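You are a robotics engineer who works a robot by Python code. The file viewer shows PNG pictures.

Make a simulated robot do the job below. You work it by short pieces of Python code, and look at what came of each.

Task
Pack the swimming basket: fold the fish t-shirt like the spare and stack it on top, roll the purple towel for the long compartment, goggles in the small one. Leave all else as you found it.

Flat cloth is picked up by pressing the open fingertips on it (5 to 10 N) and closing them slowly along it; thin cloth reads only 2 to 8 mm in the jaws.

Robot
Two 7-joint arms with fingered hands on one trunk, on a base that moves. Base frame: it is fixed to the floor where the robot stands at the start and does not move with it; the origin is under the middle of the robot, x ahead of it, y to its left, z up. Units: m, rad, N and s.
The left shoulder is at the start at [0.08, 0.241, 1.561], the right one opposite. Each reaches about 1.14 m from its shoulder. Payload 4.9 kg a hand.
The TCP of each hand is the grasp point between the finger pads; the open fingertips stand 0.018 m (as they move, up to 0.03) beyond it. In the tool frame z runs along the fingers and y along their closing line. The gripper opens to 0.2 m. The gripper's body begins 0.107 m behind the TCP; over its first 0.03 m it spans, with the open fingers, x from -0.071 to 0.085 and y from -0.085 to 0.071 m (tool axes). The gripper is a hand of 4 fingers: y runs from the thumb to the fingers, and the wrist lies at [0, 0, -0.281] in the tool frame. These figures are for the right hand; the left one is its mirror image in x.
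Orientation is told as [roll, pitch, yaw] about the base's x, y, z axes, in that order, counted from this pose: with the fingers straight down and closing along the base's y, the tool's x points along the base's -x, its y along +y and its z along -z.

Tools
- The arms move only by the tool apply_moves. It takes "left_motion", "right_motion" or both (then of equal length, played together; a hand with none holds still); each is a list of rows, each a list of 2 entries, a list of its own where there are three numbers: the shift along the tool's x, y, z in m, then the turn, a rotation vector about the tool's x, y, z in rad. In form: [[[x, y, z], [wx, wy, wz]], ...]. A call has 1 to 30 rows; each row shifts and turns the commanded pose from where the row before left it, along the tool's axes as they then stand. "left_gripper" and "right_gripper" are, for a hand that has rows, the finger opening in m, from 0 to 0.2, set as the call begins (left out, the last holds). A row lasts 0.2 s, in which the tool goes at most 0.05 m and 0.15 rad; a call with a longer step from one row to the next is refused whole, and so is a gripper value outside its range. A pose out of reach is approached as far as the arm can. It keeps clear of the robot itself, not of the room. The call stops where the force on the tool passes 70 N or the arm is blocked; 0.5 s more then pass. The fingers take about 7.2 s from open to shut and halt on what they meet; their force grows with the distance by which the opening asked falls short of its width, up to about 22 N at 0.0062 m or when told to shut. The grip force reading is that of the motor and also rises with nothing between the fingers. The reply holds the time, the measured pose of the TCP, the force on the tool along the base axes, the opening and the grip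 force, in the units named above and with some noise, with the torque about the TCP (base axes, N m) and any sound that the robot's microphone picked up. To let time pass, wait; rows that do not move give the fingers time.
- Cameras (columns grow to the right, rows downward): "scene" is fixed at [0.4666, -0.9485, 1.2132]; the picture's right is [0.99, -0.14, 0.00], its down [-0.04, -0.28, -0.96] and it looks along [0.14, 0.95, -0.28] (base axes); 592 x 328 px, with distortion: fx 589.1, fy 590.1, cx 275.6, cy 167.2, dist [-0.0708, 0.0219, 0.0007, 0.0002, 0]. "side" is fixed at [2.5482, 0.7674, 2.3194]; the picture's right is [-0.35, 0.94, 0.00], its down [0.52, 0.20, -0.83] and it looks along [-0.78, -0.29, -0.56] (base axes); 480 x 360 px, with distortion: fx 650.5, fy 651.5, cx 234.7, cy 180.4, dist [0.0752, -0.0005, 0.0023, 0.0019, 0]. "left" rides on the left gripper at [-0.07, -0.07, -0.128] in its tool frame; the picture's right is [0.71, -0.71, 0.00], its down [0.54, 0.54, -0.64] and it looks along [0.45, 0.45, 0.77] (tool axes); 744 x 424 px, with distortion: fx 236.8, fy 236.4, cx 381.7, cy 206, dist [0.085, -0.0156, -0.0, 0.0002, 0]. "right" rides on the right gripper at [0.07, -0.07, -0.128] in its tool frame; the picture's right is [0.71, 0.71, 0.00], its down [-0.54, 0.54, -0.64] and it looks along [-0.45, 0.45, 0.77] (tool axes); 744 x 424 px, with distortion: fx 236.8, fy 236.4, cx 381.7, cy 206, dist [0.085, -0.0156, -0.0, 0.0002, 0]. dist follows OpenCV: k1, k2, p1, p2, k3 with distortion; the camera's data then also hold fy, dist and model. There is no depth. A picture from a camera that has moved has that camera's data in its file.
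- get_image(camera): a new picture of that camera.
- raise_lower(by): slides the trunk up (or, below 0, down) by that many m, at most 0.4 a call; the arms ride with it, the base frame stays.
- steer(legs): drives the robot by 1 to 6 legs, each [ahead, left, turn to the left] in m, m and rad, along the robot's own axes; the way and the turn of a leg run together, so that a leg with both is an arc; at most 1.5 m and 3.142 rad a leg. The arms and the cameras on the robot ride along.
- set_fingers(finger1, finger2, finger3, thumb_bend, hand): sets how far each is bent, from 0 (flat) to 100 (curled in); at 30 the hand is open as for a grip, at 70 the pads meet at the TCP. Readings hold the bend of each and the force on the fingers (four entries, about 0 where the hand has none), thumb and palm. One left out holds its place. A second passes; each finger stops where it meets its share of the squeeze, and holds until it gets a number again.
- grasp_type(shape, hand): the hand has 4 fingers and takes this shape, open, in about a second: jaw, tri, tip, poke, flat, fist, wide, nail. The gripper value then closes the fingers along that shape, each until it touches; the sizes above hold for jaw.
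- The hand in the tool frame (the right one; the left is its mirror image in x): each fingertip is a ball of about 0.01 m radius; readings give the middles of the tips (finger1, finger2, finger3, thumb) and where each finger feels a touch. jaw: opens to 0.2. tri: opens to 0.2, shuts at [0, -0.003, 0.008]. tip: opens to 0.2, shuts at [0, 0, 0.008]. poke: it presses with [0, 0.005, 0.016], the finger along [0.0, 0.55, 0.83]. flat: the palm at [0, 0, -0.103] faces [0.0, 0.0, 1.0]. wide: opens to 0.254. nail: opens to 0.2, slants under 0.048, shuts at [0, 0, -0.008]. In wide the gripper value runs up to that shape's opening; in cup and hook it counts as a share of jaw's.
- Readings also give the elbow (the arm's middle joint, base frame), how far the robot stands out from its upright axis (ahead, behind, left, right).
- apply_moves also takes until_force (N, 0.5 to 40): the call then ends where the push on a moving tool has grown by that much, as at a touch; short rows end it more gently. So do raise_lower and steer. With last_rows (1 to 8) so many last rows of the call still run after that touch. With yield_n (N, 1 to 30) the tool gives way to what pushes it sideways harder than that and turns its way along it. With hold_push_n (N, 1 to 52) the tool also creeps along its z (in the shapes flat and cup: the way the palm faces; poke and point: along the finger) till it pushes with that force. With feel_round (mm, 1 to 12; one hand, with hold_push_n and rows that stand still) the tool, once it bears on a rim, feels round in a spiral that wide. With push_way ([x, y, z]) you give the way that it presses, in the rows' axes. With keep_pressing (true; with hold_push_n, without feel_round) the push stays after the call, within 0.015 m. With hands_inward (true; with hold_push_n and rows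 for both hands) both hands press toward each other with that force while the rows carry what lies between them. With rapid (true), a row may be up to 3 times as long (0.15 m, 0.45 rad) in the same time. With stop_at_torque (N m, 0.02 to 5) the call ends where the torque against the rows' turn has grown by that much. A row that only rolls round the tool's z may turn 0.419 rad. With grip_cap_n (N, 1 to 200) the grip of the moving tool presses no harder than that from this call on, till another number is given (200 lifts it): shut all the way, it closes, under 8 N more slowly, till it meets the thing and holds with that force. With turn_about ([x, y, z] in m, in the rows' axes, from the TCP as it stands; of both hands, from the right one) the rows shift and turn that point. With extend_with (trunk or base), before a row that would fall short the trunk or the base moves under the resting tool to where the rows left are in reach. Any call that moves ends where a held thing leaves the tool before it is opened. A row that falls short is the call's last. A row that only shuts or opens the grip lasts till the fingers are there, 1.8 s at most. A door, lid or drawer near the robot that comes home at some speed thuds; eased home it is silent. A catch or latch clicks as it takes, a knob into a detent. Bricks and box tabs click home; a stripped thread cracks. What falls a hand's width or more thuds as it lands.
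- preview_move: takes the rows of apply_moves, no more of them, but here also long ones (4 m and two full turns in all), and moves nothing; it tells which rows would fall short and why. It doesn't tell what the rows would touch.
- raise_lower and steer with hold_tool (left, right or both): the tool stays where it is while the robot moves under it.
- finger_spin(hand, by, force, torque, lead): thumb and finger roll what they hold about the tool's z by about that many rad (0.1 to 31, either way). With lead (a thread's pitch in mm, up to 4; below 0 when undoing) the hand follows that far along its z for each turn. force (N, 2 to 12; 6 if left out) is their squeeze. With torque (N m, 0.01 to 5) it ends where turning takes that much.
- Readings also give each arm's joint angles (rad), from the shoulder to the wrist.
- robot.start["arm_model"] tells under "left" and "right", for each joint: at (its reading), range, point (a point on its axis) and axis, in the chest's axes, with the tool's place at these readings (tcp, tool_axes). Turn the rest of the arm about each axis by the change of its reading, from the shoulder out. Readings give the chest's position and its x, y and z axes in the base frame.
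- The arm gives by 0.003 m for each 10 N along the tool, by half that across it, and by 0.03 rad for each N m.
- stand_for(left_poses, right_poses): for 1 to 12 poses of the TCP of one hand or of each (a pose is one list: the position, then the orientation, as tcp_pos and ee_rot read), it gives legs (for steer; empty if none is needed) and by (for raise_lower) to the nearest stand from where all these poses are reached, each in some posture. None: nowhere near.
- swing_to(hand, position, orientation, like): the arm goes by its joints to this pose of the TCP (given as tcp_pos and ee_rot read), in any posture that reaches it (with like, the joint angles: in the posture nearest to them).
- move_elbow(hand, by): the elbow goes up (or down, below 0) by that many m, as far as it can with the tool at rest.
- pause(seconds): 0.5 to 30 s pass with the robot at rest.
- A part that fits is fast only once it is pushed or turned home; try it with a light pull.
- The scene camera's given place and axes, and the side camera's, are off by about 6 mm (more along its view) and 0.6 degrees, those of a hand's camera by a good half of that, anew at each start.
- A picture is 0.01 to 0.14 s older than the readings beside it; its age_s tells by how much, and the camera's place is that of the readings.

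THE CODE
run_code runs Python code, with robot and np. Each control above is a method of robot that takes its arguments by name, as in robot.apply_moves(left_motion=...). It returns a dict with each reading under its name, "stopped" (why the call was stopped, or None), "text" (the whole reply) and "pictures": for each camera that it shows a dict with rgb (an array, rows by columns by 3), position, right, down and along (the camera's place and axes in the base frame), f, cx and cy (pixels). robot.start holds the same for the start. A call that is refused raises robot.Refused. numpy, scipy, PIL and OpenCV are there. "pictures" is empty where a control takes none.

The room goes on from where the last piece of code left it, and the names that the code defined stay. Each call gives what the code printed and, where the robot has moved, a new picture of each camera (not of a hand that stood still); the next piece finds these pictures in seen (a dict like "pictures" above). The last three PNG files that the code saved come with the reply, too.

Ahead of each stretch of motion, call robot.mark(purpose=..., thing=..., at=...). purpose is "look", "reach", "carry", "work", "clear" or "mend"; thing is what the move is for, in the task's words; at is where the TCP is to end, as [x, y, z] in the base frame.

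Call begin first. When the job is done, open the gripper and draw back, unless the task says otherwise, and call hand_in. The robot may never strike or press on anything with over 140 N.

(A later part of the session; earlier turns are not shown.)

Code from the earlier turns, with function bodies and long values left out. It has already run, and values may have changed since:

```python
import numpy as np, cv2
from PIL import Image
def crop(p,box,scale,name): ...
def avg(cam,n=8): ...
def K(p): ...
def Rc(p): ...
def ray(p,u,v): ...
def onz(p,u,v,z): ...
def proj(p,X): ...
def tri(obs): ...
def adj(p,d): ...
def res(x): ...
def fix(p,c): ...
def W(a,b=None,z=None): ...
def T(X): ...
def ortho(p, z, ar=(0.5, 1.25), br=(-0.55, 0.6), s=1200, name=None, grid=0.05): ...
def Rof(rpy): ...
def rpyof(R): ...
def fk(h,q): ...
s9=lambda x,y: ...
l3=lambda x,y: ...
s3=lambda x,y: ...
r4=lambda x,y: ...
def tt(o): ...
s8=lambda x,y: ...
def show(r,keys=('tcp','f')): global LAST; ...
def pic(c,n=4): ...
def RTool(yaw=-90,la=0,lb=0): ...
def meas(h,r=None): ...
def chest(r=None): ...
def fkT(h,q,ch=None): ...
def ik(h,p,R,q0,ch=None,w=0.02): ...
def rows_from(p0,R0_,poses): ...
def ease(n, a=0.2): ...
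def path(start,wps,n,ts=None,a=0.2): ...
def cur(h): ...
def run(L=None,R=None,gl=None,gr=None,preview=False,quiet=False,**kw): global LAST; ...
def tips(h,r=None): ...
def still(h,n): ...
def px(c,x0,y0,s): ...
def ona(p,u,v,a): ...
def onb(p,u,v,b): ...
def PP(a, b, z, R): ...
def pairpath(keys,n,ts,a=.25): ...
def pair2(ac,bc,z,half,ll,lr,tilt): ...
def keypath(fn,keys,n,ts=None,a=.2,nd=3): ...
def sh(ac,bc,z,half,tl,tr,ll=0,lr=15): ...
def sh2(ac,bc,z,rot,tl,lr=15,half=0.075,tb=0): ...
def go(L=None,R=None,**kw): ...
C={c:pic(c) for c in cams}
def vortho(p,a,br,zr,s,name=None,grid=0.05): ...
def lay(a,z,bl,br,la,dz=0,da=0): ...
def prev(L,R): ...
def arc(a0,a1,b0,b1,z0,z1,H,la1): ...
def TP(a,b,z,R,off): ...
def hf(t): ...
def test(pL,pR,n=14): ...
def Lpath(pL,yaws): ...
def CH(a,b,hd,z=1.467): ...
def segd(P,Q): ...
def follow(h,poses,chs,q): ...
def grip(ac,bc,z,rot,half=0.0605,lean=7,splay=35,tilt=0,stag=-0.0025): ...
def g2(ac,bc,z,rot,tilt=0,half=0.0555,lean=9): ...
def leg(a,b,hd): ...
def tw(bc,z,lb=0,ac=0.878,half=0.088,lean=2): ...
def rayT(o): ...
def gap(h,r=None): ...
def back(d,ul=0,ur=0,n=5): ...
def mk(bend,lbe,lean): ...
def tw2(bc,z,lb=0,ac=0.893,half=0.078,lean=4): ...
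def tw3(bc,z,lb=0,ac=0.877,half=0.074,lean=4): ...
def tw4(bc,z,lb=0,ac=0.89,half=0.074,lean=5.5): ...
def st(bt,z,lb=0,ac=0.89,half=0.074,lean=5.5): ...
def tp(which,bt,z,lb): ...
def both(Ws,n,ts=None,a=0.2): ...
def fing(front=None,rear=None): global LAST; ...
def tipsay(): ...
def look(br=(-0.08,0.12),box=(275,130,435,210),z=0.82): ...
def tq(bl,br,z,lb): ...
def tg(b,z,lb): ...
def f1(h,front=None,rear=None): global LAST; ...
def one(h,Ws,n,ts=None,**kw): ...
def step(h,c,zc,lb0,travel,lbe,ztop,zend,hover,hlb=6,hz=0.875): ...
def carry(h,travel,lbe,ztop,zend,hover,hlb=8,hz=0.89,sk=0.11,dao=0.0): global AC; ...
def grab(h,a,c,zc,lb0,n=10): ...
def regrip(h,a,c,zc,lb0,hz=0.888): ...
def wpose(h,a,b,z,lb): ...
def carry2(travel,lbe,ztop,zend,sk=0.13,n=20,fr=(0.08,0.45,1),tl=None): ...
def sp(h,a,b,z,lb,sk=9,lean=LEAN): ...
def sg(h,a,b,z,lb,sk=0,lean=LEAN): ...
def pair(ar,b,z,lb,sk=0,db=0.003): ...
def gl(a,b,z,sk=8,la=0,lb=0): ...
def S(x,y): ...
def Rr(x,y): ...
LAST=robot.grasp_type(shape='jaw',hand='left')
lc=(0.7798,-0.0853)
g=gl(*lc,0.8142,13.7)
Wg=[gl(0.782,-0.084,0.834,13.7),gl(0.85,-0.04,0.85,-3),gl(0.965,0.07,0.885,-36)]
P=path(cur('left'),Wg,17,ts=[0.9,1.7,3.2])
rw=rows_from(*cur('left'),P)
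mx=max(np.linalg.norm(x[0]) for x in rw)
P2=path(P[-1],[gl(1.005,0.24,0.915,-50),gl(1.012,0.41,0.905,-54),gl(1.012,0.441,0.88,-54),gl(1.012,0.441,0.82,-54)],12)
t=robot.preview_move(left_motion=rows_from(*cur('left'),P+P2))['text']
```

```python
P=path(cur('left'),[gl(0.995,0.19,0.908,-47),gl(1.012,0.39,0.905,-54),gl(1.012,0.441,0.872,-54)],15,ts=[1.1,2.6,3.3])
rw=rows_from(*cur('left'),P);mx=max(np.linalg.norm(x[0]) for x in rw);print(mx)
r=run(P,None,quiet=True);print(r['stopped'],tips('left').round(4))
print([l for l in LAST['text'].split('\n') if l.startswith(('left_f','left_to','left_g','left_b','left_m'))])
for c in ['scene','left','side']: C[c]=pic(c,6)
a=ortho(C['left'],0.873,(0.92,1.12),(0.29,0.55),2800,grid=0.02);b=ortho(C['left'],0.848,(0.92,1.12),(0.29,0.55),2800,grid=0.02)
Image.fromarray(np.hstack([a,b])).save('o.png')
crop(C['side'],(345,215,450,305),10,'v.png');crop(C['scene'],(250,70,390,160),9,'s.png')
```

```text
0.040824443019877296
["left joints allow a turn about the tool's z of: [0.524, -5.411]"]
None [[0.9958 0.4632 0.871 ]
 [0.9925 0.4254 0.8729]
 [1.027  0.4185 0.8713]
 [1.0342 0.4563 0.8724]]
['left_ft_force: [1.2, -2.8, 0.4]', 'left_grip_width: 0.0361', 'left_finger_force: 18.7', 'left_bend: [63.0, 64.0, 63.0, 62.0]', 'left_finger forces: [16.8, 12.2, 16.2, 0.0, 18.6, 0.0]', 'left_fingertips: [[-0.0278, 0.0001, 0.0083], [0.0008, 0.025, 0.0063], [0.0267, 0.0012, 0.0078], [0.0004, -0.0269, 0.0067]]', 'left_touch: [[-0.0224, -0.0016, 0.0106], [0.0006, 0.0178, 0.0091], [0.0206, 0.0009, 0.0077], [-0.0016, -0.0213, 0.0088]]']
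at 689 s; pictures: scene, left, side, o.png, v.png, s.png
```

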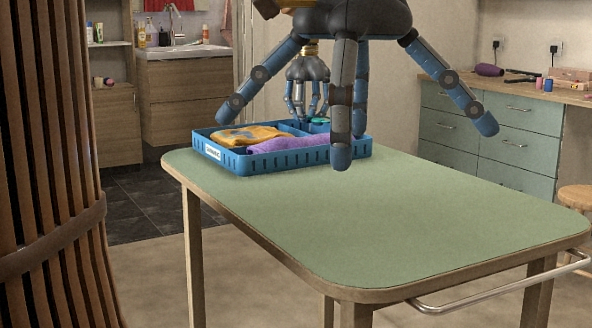

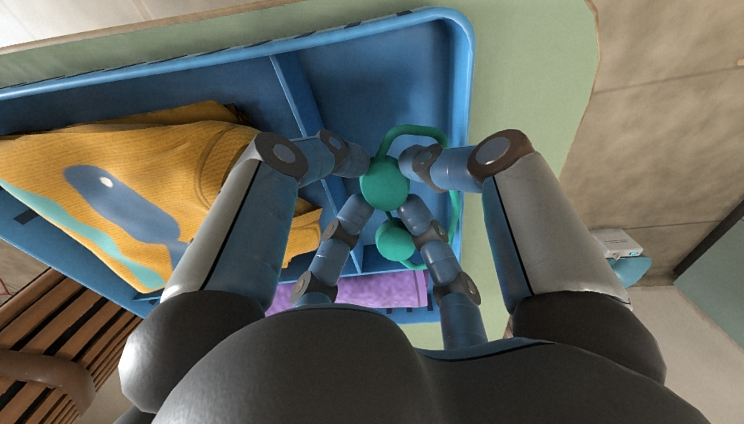

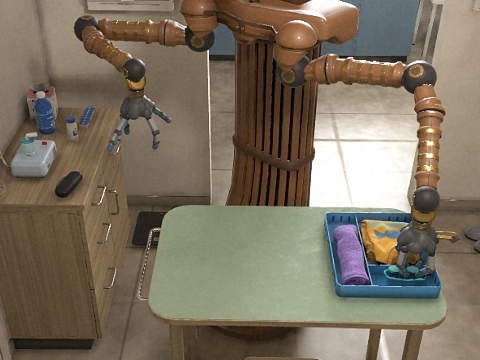

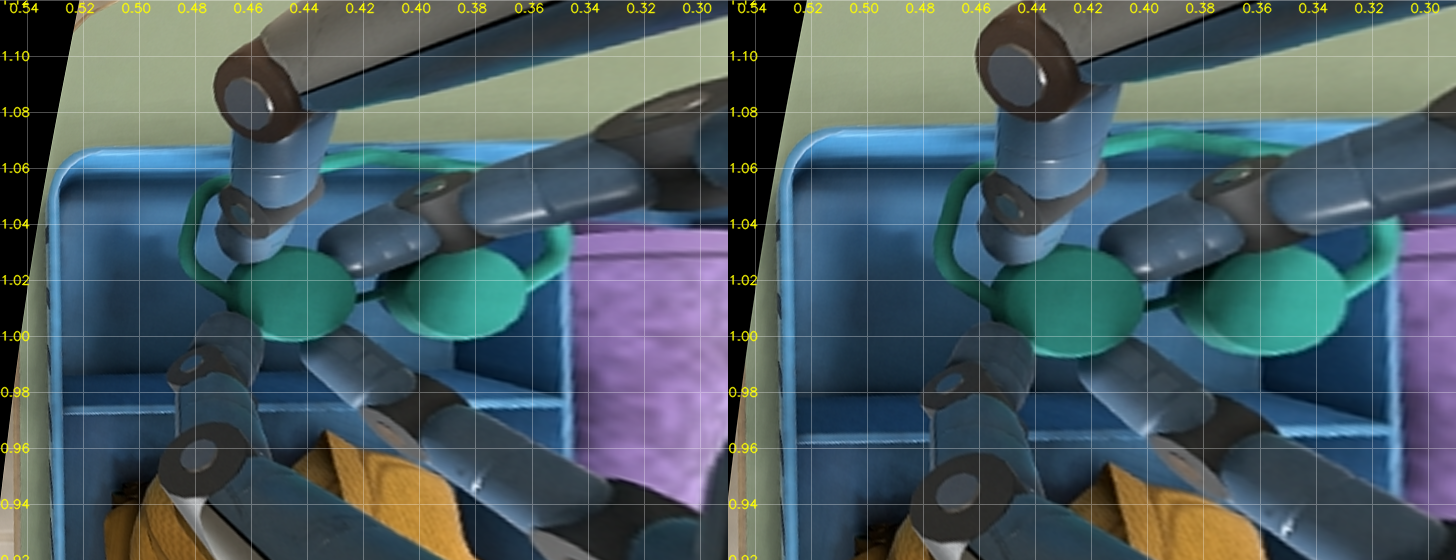

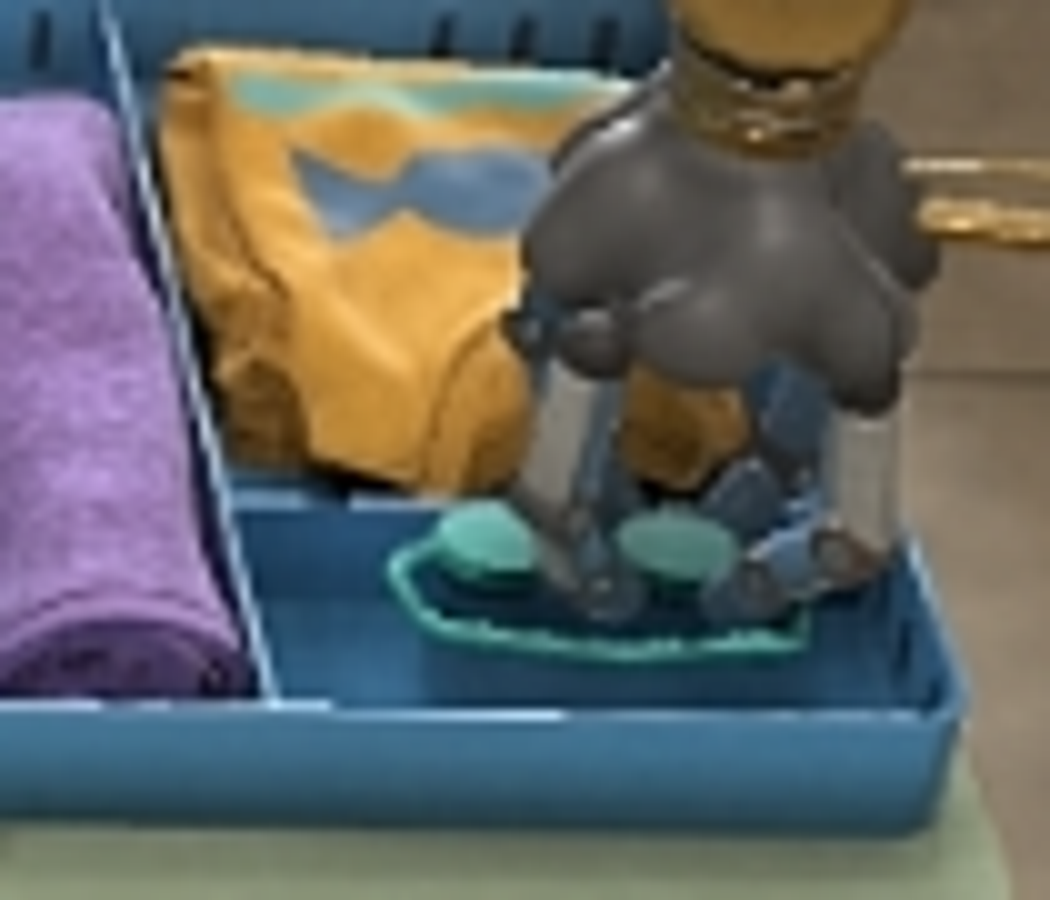

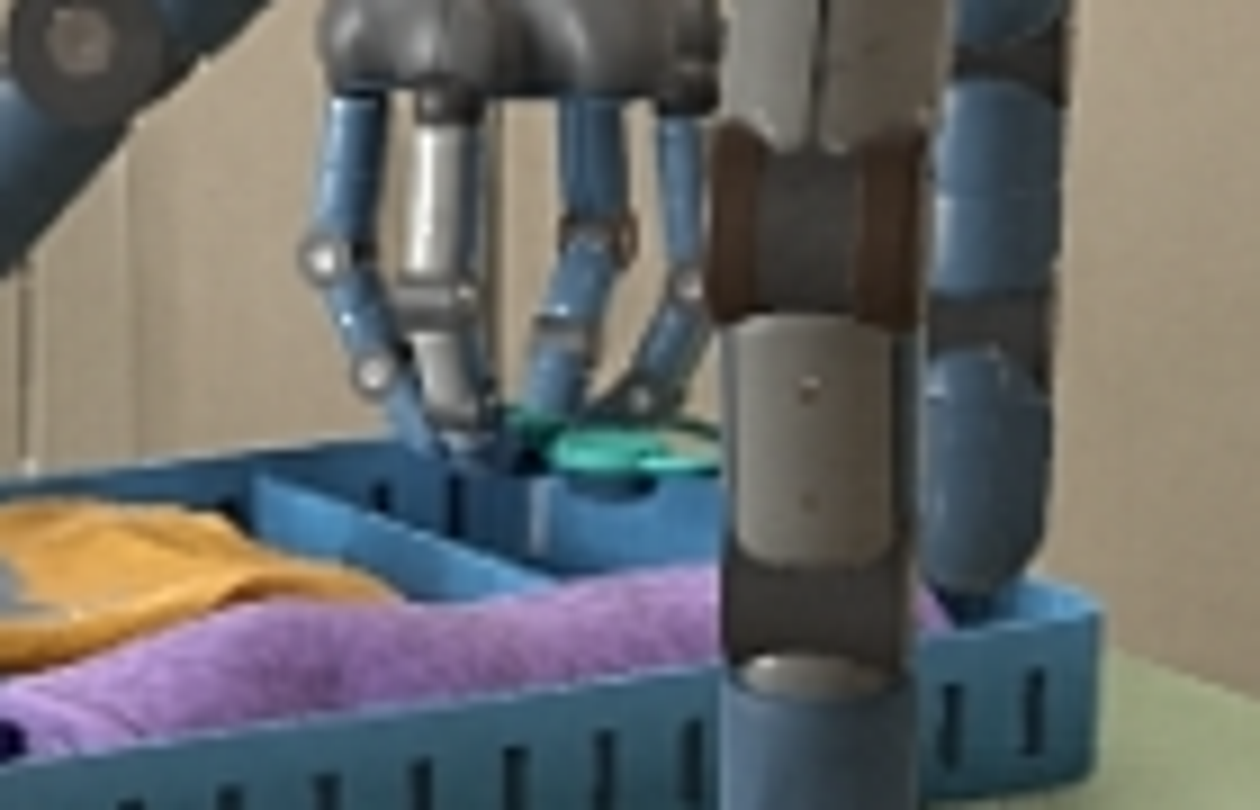

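```python
P=path(cur('left'),[gl(1.0103,0.441,0.852,-54),gl(1.0103,0.441,0.8255,-54)],10,ts=[1,2.4])
r=run(P,None,quiet=True,until_force=6);print(r['stopped'],tips('left').round(4))
print([l for l in LAST['text'].split('\n') if l.startswith(('left_f','left_to','left_g','left_m'))])
if r['stopped'] is None:
    robot.mark(purpose='clear',thing='goggles',at=list(W(1.0103,0.441,0.92)))
    go([P[-1]]*4,None,gl=0.047,quiet=True);print(tips('left').round(4))
    print([l for l in LAST['text'].split('\n') if l.startswith(('left_f','left_to','left_g','left_m'))])
for c in ['scene','left','side']: C[c]=pic(c,4)
ortho(C['left'],0.818,(0.92,1.12),(0.29,0.55),4000,'o.png',grid=0.02)
```

```text
["left joints allow a turn about the tool's z of: [0.524, -5.411]"]
None [[0.9949 0.4626 0.8241]
 [0.9923 0.426  0.8252]
 [1.028  0.4182 0.8241]
 [1.0332 0.4562 0.8248]]
['left_ft_force: [2.9, -0.8, 0.7]', 'left_grip_width: 0.0353', 'left_finger_force: 18.2', 'left_finger forces: [16.8, 14.5, 17.2, 0.0, 18.5, 0.1]', 'left_fingertips: [[-0.0278, 0.0001, 0.0083], [0.0002, 0.0238, 0.0073], [0.0275, -0.0005, 0.0083], [-0.0001, -0.027, 0.0075]]', 'left_touch: [[-0.0221, -0.0019, 0.0094], [0.0014, 0.0181, 0.0093], [0.0204, 0.0002, 0.0078], [-0.0015, -0.0209, 0.01]]']
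["left joints allow a turn about the tool's z of: [0.524, -5.411]"]
[[0.9938 0.4669 0.8255]
 [0.9902 0.4233 0.8263]
 [1.0314 0.416  0.826 ]
 [1.0367 0.4592 0.8261]]
['left_ft_force: [3.2, 0.7, 2.6]', 'left_mean force: [3.12, 0.25, 1.43]', 'left_grip_width: 0.0467', 'left_finger_force: 0.2', 'left_finger forces: [0.0, 7.6, 0.1, 0.1, 5.4, 0.1]', 'left_fingertips: [[-0.0317, -0.0011, 0.0078], [0.0012, 0.0277, 0.007], [0.0316, -0.0011, 0.0075], [0.0, -0.031, 0.0074]]', 'left_touch: [-, [-0.0049, 0.0603, -0.0141], -, [0.0057, -0.0619, -0.0211]]']
at 694 s; pictures: scene, left, side, o.png
```

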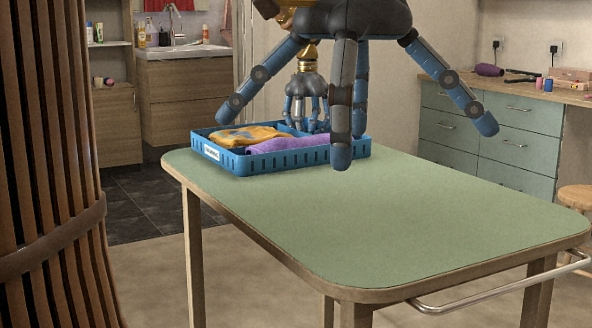

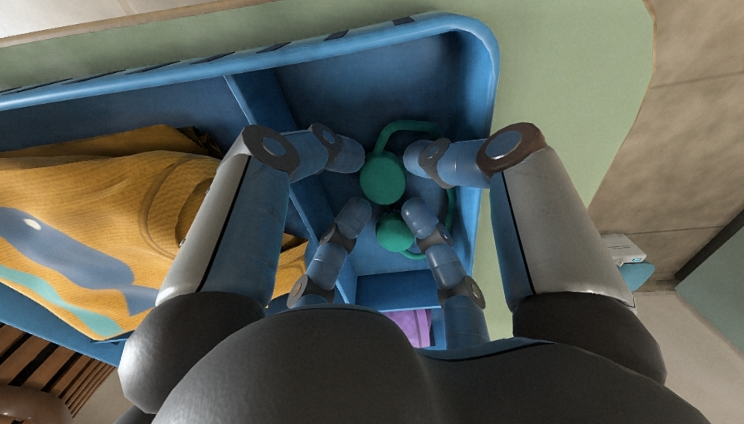

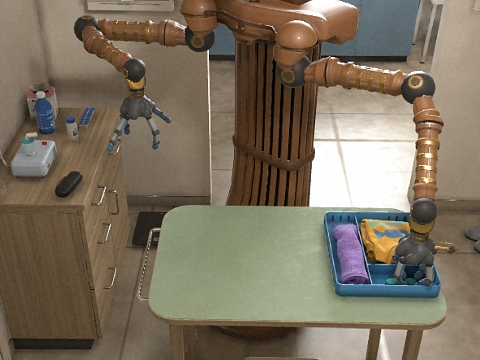

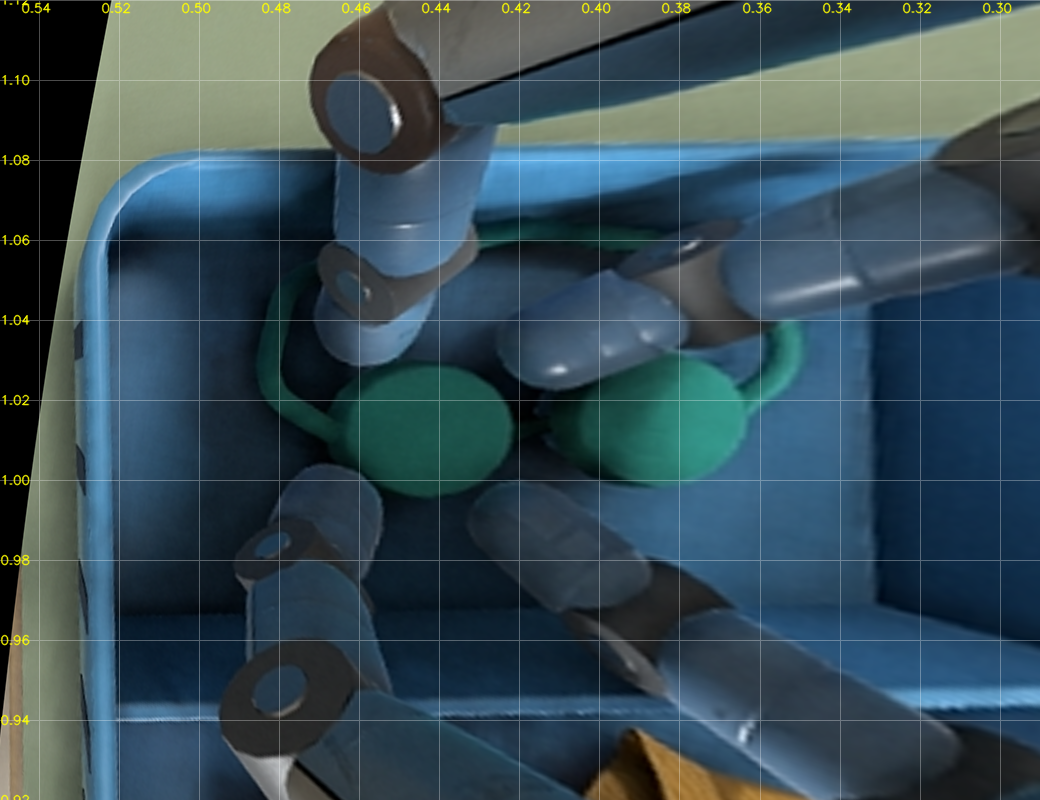

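```python
g=gl(1.0103,0.441,0.8255,-54)
P=[g,g]+path(g,[gl(1.0103,0.441,0.85,-54),gl(1.0103,0.441,0.905,-54)],8,ts=[1,2.1])
P2=path(P[-1],[gl(0.97,0.45,0.99,-42),gl(0.84,0.52,1.05,-10),gl(0.70,0.58,1.06,20)],20,ts=[1,2.3,3.5])
t=robot.preview_move(left_motion=rows_from(*cur('left'),P+P2))['text'];print(t)
r=go(P,None,gl=0.041,quiet=True);print(r['stopped'],tips('left').round(4))
print([l for l in LAST['text'].split('\n') if l.startswith(('left_f','left_to','left_g','left_m'))])
for c in ['left']: C[c]=pic(c,4)
ortho(C['left'],0.818,(0.90,1.12),(0.27,0.55),4000,'o.png',grid=0.02)
```

```text
left hand would fall short: row 18, 19, 20, 21, 22, 23, 24, 25, 26, 27, 28, 29 (row 18: joint 1, 2 at its end (1 is at the shoulder); short by 0.019 m and 0.07 rad; another posture of the arm reaches the last pose; with extend_with the robot looks for a place from which the rows are in reach)
left fingertips at the last pose, as now bent (base frame): [[0.448, 0.757, 1.06], [0.492, 0.756, 1.061], [0.498, 0.798, 1.061], [0.454, 0.801, 1.061]]
["left joints allow a turn about the tool's z of: [0.524, -5.411]", 'stopped in row 2 (left hand): the held thing left the tool; the commanded pose is now the measured one']
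["left joints allow a turn about the tool's z of: [0.524, -5.411]"]
None [[0.9929 0.4648 0.9052]
 [0.9851 0.4223 0.9054]
 [1.0287 0.4156 0.9054]
 [1.0364 0.4591 0.9049]]
['left_ft_force: [0.1, -1.0, -1.3]', 'left_grip_width: 0.0414', 'left_finger_force: 0.1', 'left_finger forces: [0.0, 0.1, 0.0, 0.0, 0.0, 0.0]', 'left_fingertips: [[-0.0298, 0.0001, 0.0081], [0.0001, 0.0312, 0.008], [0.031, -0.0002, 0.0079], [0.0002, -0.0319, 0.0083]]']
at 697 s; pictures: scene, left, side, o.png
```

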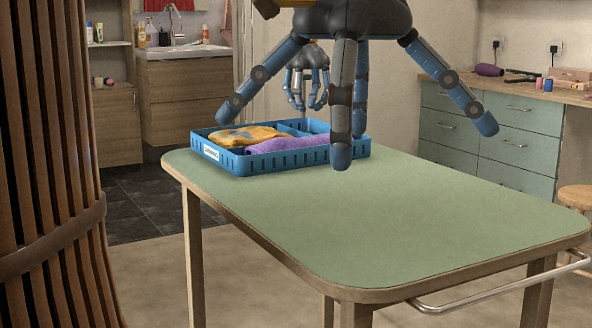

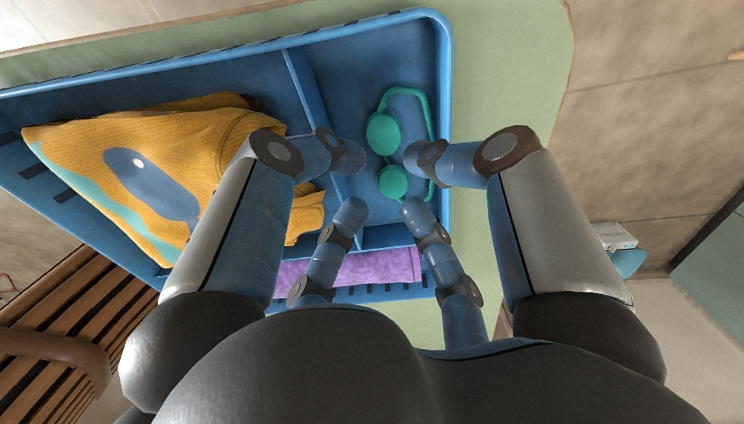

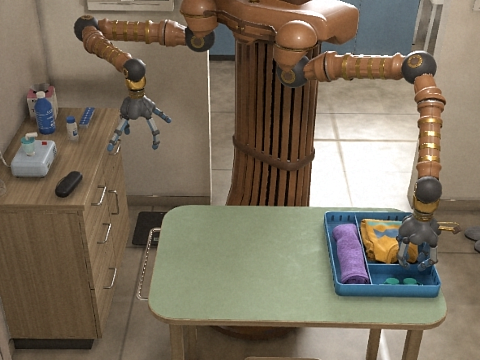

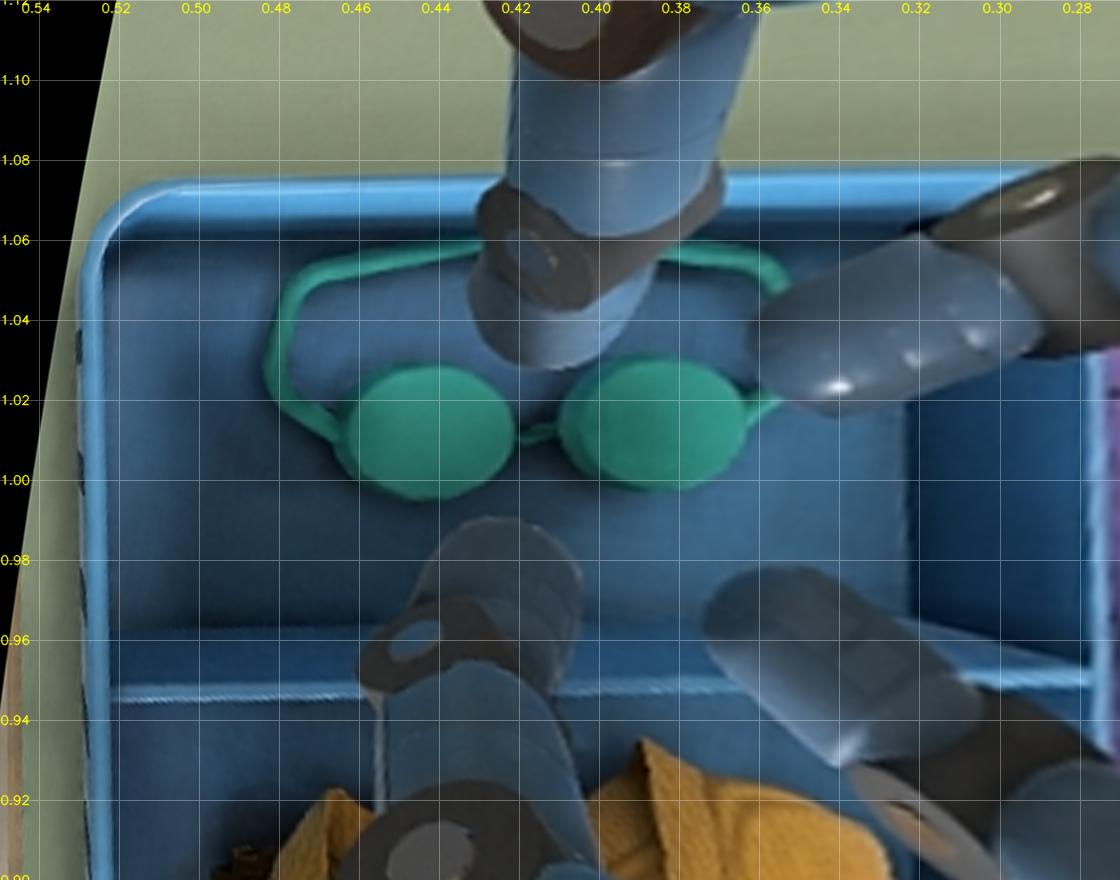

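```python
ok=False
for end in [(0.88,0.02,1.06),(0.92,0.04,1.06),(0.95,0.06,1.06)]:
    P2=path(cur('left'),[gl(1.0,0.40,0.975,-50),gl(0.96,0.24,1.04,-38),gl(*end,-25)],18,ts=[1,2.3,3.7])
    t=robot.preview_move(left_motion=rows_from(*cur('left'),P2))['text'];print(end,t[:160])
    if 'every row is in reach' in t: ok=True;break
if ok:
    robot.mark(purpose='clear',thing='goggles',at=list(W(end[0],end[1],end[2]+0.008)))
    go(P2,None,gl=0.14)
    for c in ['scene','left','side']: C[c]=pic(c,8)
    crop(C['side'],(310,195,450,305),9,'v.png');crop(C['scene'],(175,100,385,190),7,'s.png')
    ortho(C['left'],0.85,(0.64,1.12),(0.14,0.56),2000,'o.png',grid=0.02)
```

```text
(0.88, 0.02, 1.06) left hand would fall short: row 10, 11, 12, 13, 14, 15, 16, 17, 18 (row 10: the arm would meet the robot's body; short by 0.036 m and 0.035 rad; another posture
(0.92, 0.04, 1.06) left hand would fall short: row 10, 11, 12, 13, 14, 15, 16, 17, 18 (row 10: the arm would meet the robot's body; short by 0.04 m and 0.035 rad; another posture 
(0.95, 0.06, 1.06) left hand would fall short: row 9, 10, 11, 12, 13, 14, 15, 16, 17, 18 (row 9: the arm would meet the robot's body; short by 0.015 m and 0.017 rad; another postu
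at 697 s; pictures: scene, side
```

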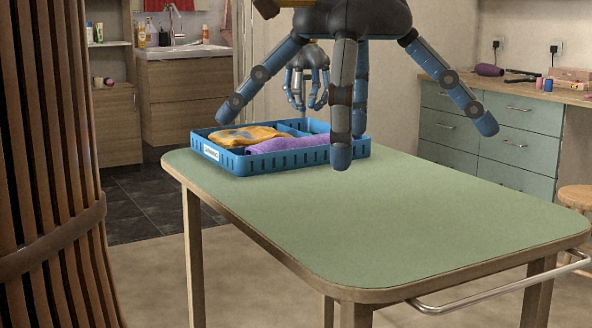

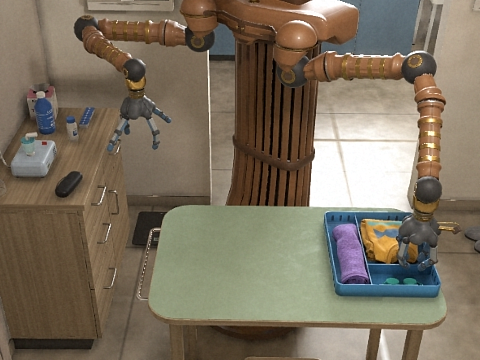

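```python
ok=False
for Ws in [[gl(1.005,0.39,0.955,-48,-4),gl(0.99,0.20,0.985,-36,-12),gl(0.96,0.0,1.0,-25,-20)],[gl(1.005,0.39,0.95,-48,-2),gl(0.99,0.20,0.965,-36,-6),gl(0.96,0.0,0.97,-25,-10)],[gl(1.005,0.39,0.94,-48),gl(0.99,0.20,0.95,-36),gl(0.96,0.0,0.955,-25)]]:
    P2=path(cur('left'),Ws,18,ts=[0.8,2.2,3.7])
    t=robot.preview_move(left_motion=rows_from(*cur('left'),P2))['text'];print(t[:200])
    if 'every row is in reach' in t: ok=True;break
if ok:
    robot.mark(purpose='clear',thing='goggles',at=list(W(*P2[-1][0])))
    go(P2,None,gl=0.14)
    for c in ['scene','left','side']: C[c]=pic(c,8)
    crop(C['side'],(310,195,450,305),9,'v.png');crop(C['scene'],(175,100,385,190),7,'s.png')
    ortho(C['left'],0.85,(0.64,1.12),(0.14,0.56),2000,'o.png',grid=0.02)
```

```text
every row is in reach
left fingertips at the last pose, as now bent (base frame): [[0.88, 0.315, 0.99], [0.904, 0.281, 1.0], [0.937, 0.309, 1.011], [0.911, 0.343, 1.0]]
t 701.0 stopped None
left T [0.9577 0.0005 1.0077] rpyT [ -0.1  19.9 154.8] F [ 0.1 -1.  -0.8] w 0.1398 gf 0.0 ff [0.0, 0.1, 0.0, 0.0, 0.1, 0.0]
right T [ 0.5013 -0.5205  1.0658] rpyT [ -0.1   0.1 -40.9] F [-0.1  0.3  1.6] w 0.1414 gf 0.1 ff [0.0, 0.0, 0.0, 0.0, 0.0, 0.0]
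["left joints allow a turn about the tool's z of: [2.618, -4.014]"]
at 701 s; pictures: scene, left, side, v.png, s.png, o.png
```

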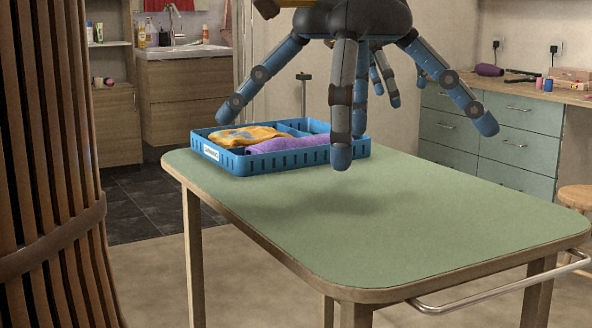

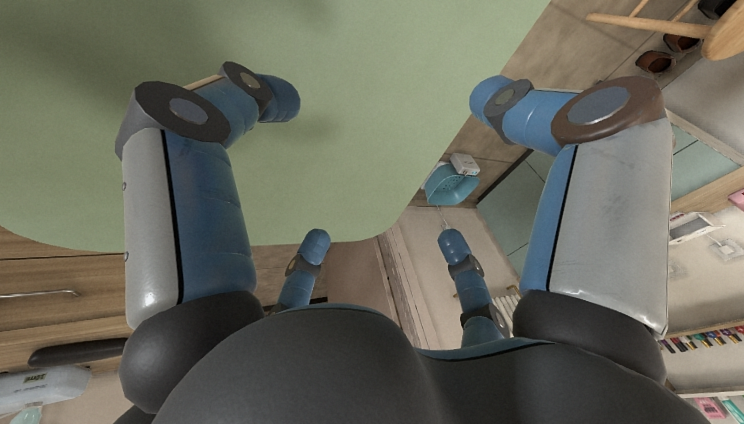

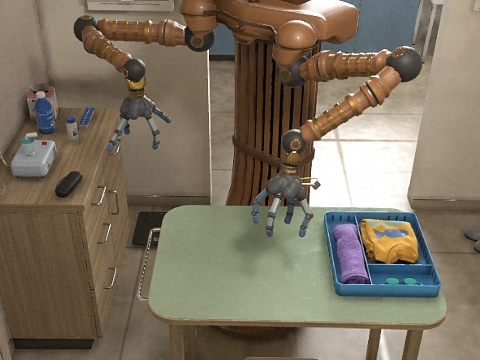

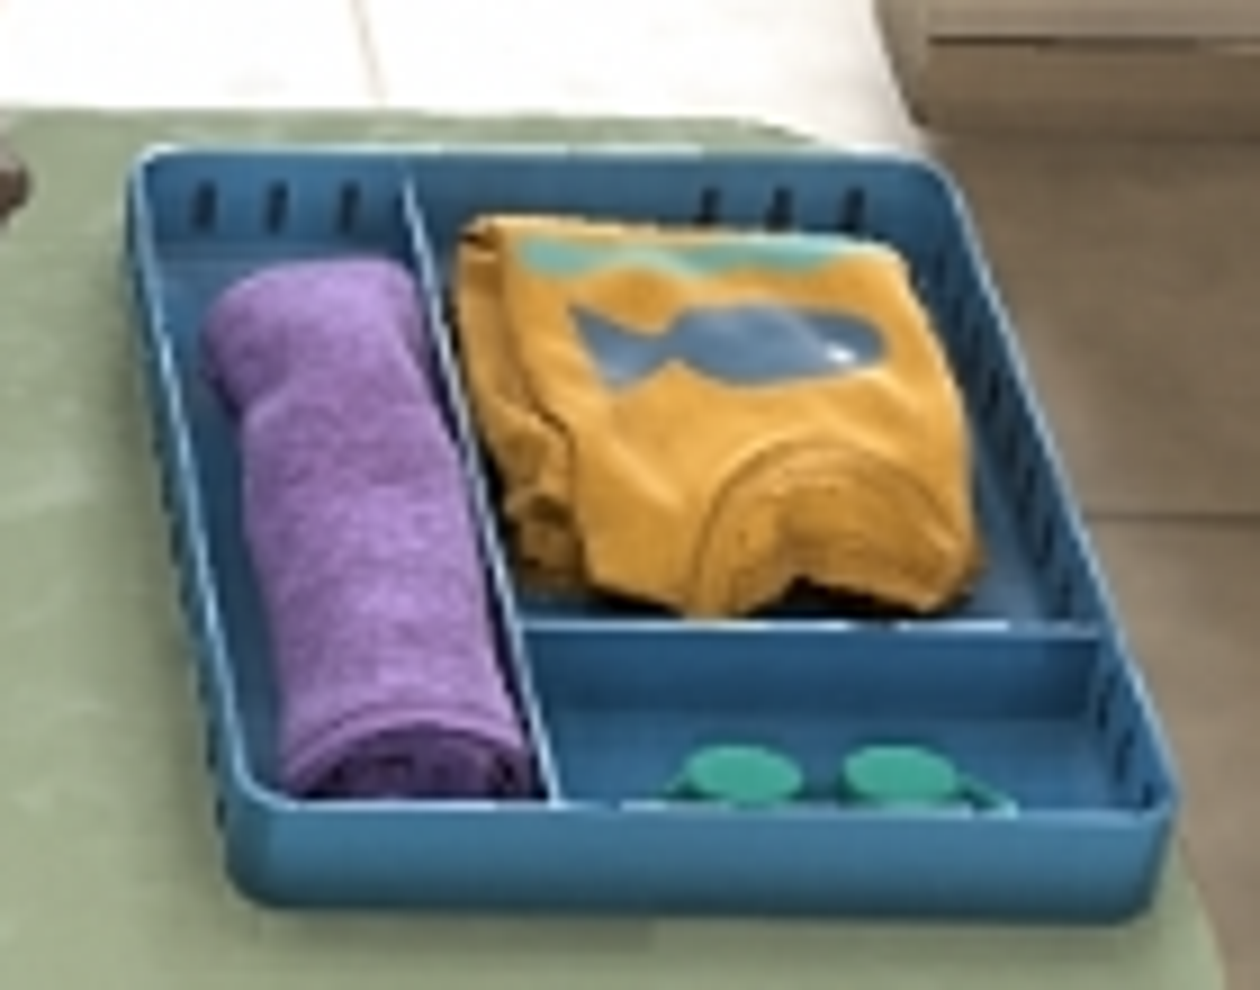

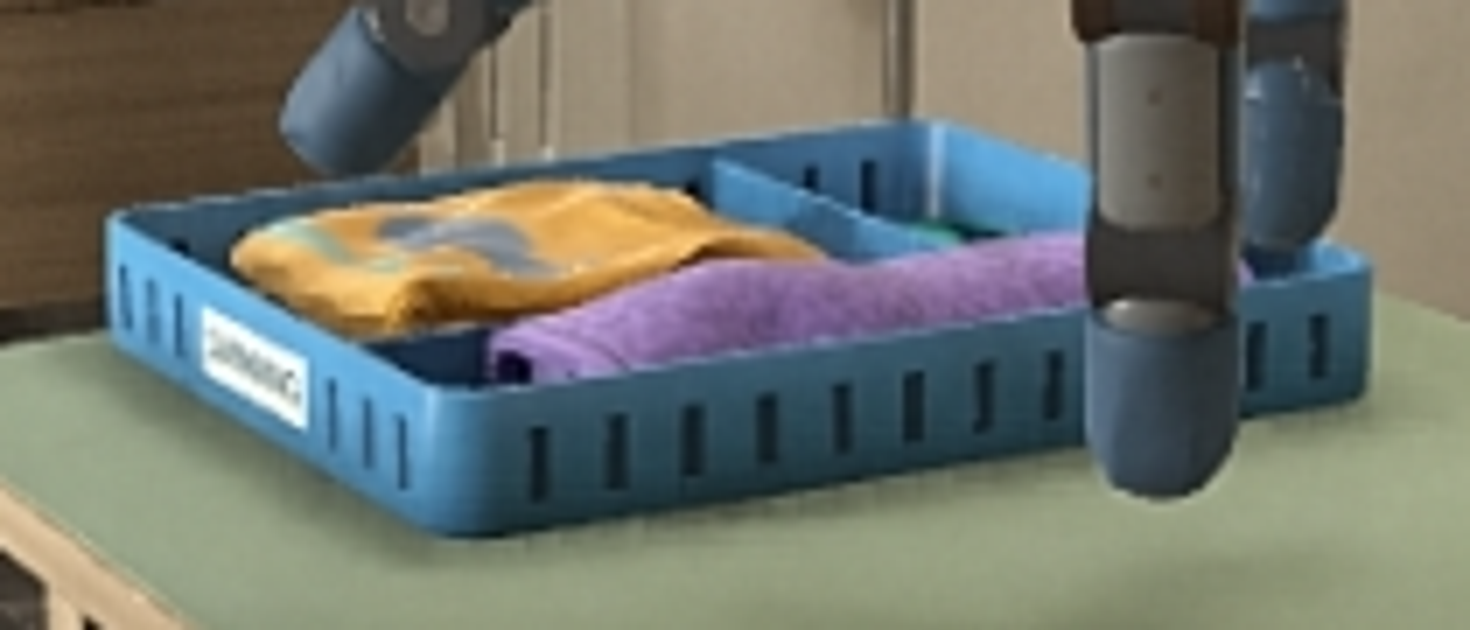

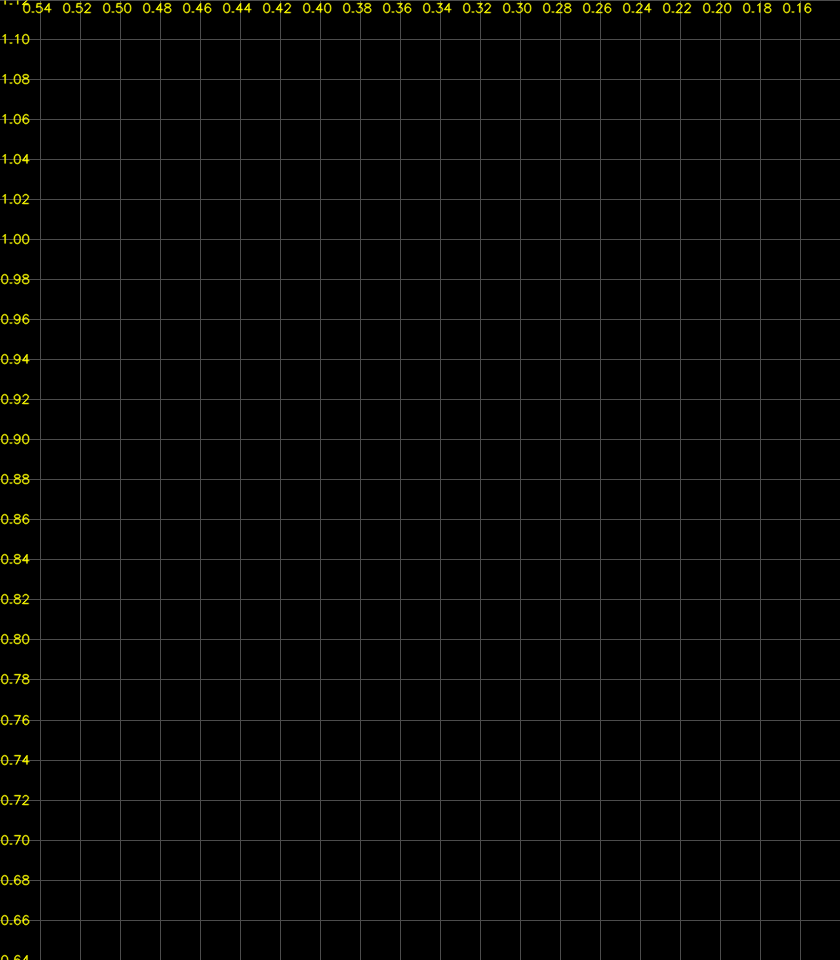

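```python
s0=robot.start['pictures']
Image.fromarray(np.hstack([s0['side']['rgb'],C['side']['rgb']])).resize((1920,720),Image.LANCZOS).save('v.png')
Image.fromarray(np.vstack([s0['scene']['rgb'],C['scene']['rgb']])).resize((1184,1312),Image.LANCZOS).save('s.png')
p0=dict(C['side']);p0['rgb']=s0['side']['rgb']
a=ortho(p0,0.853,(0.62,1.14),(0.14,0.56),1700,grid=0.02);b=ortho(C['side'],0.853,(0.62,1.14),(0.14,0.56),1700,grid=0.02)
Image.fromarray(np.hstack([a,b])).save('o.png')
```

```text
at 701 s; pictures: v.png, s.png, o.png
```

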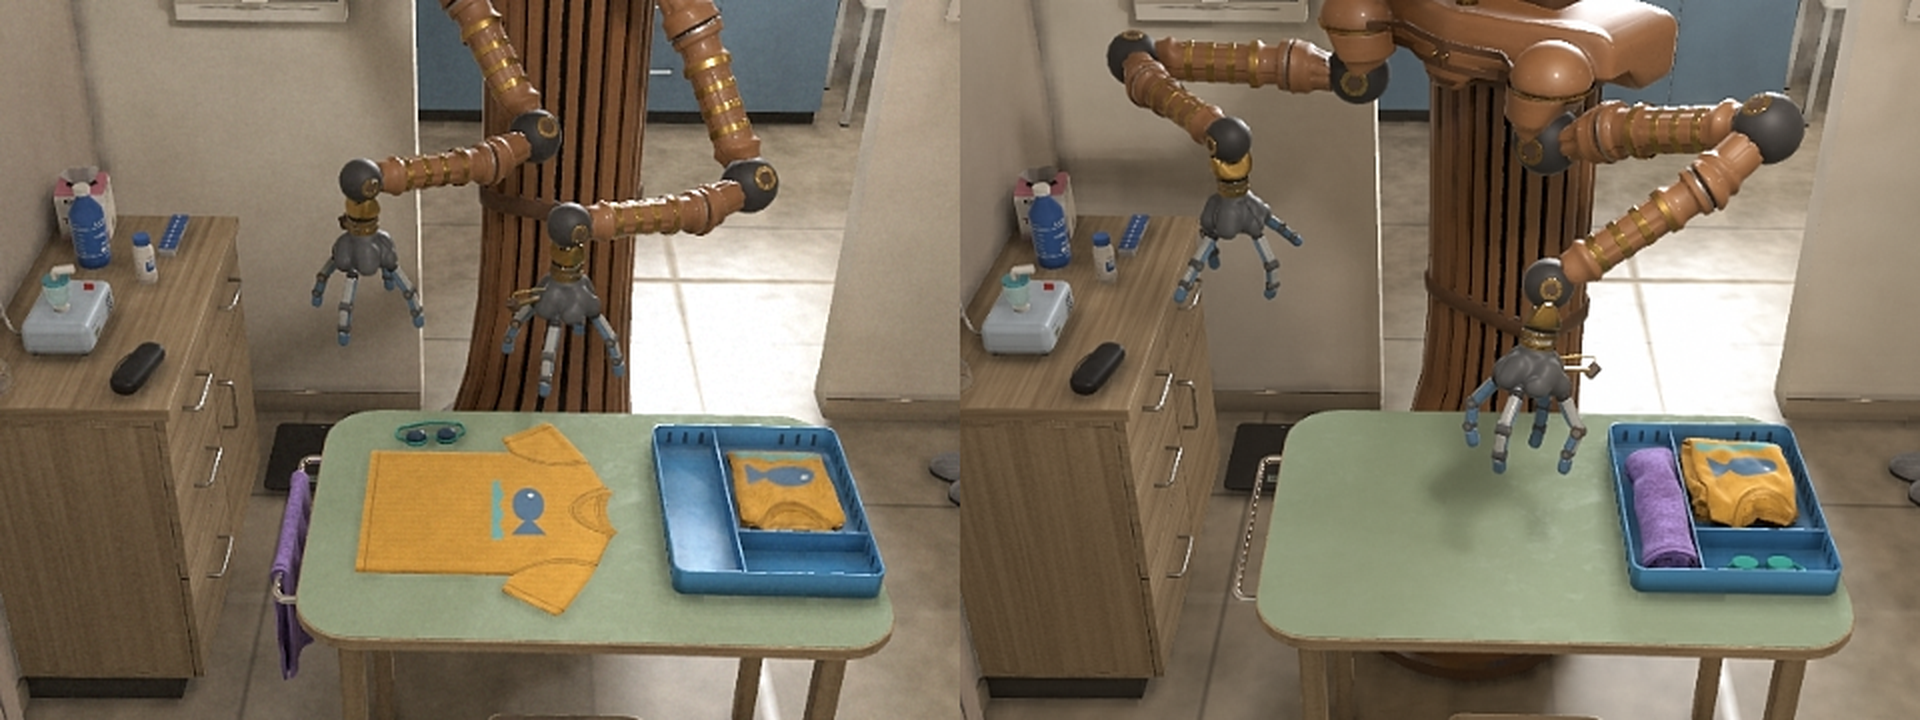

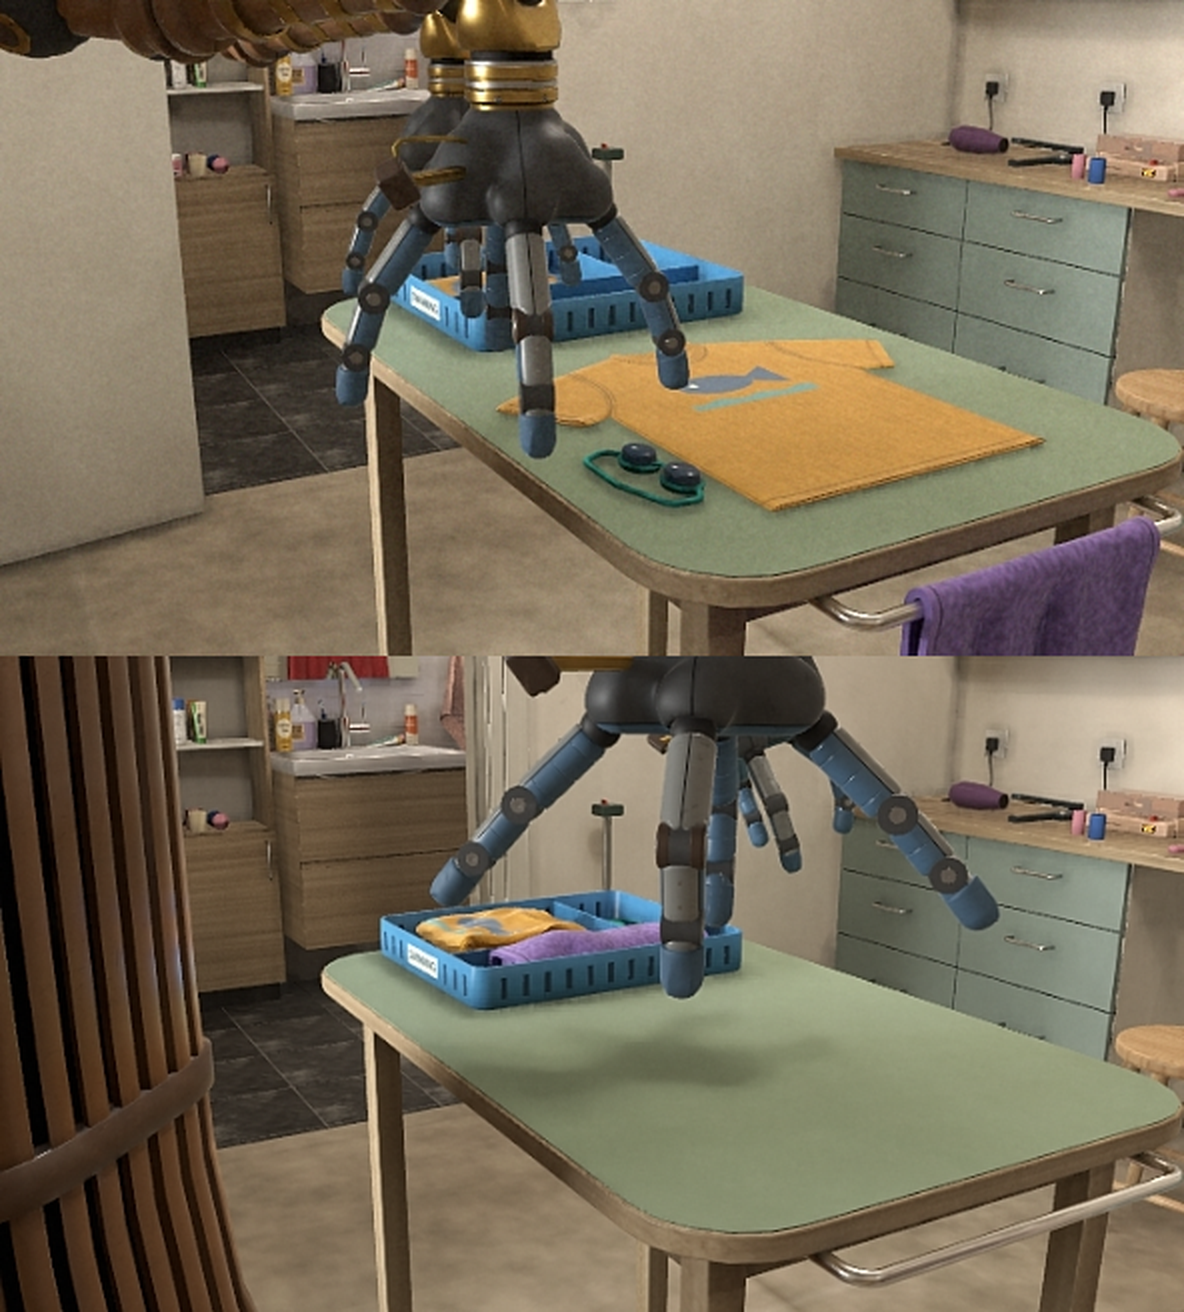

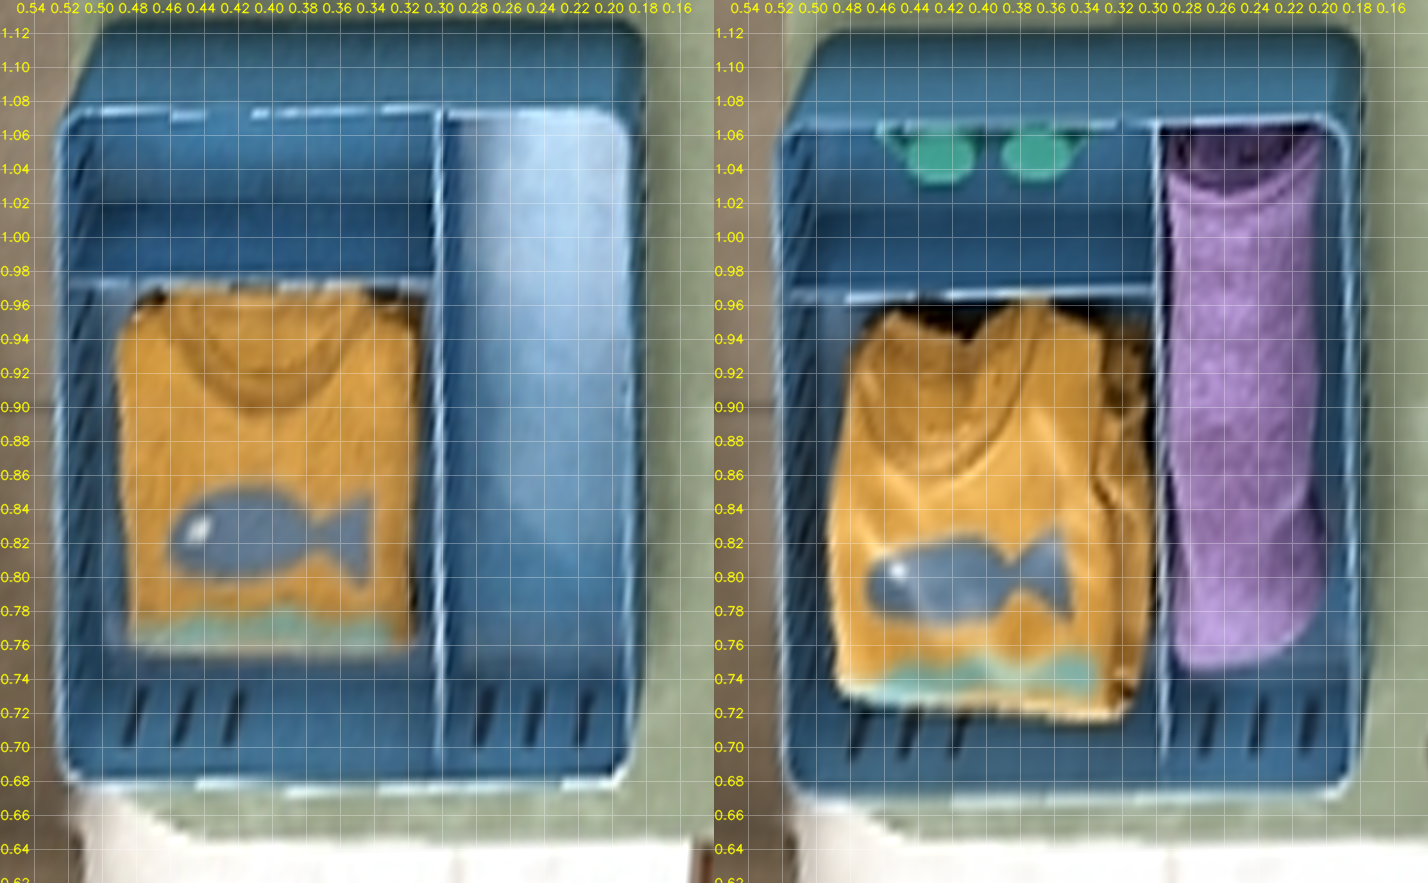

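Request:
hand_in()

```text
Handed in.
```

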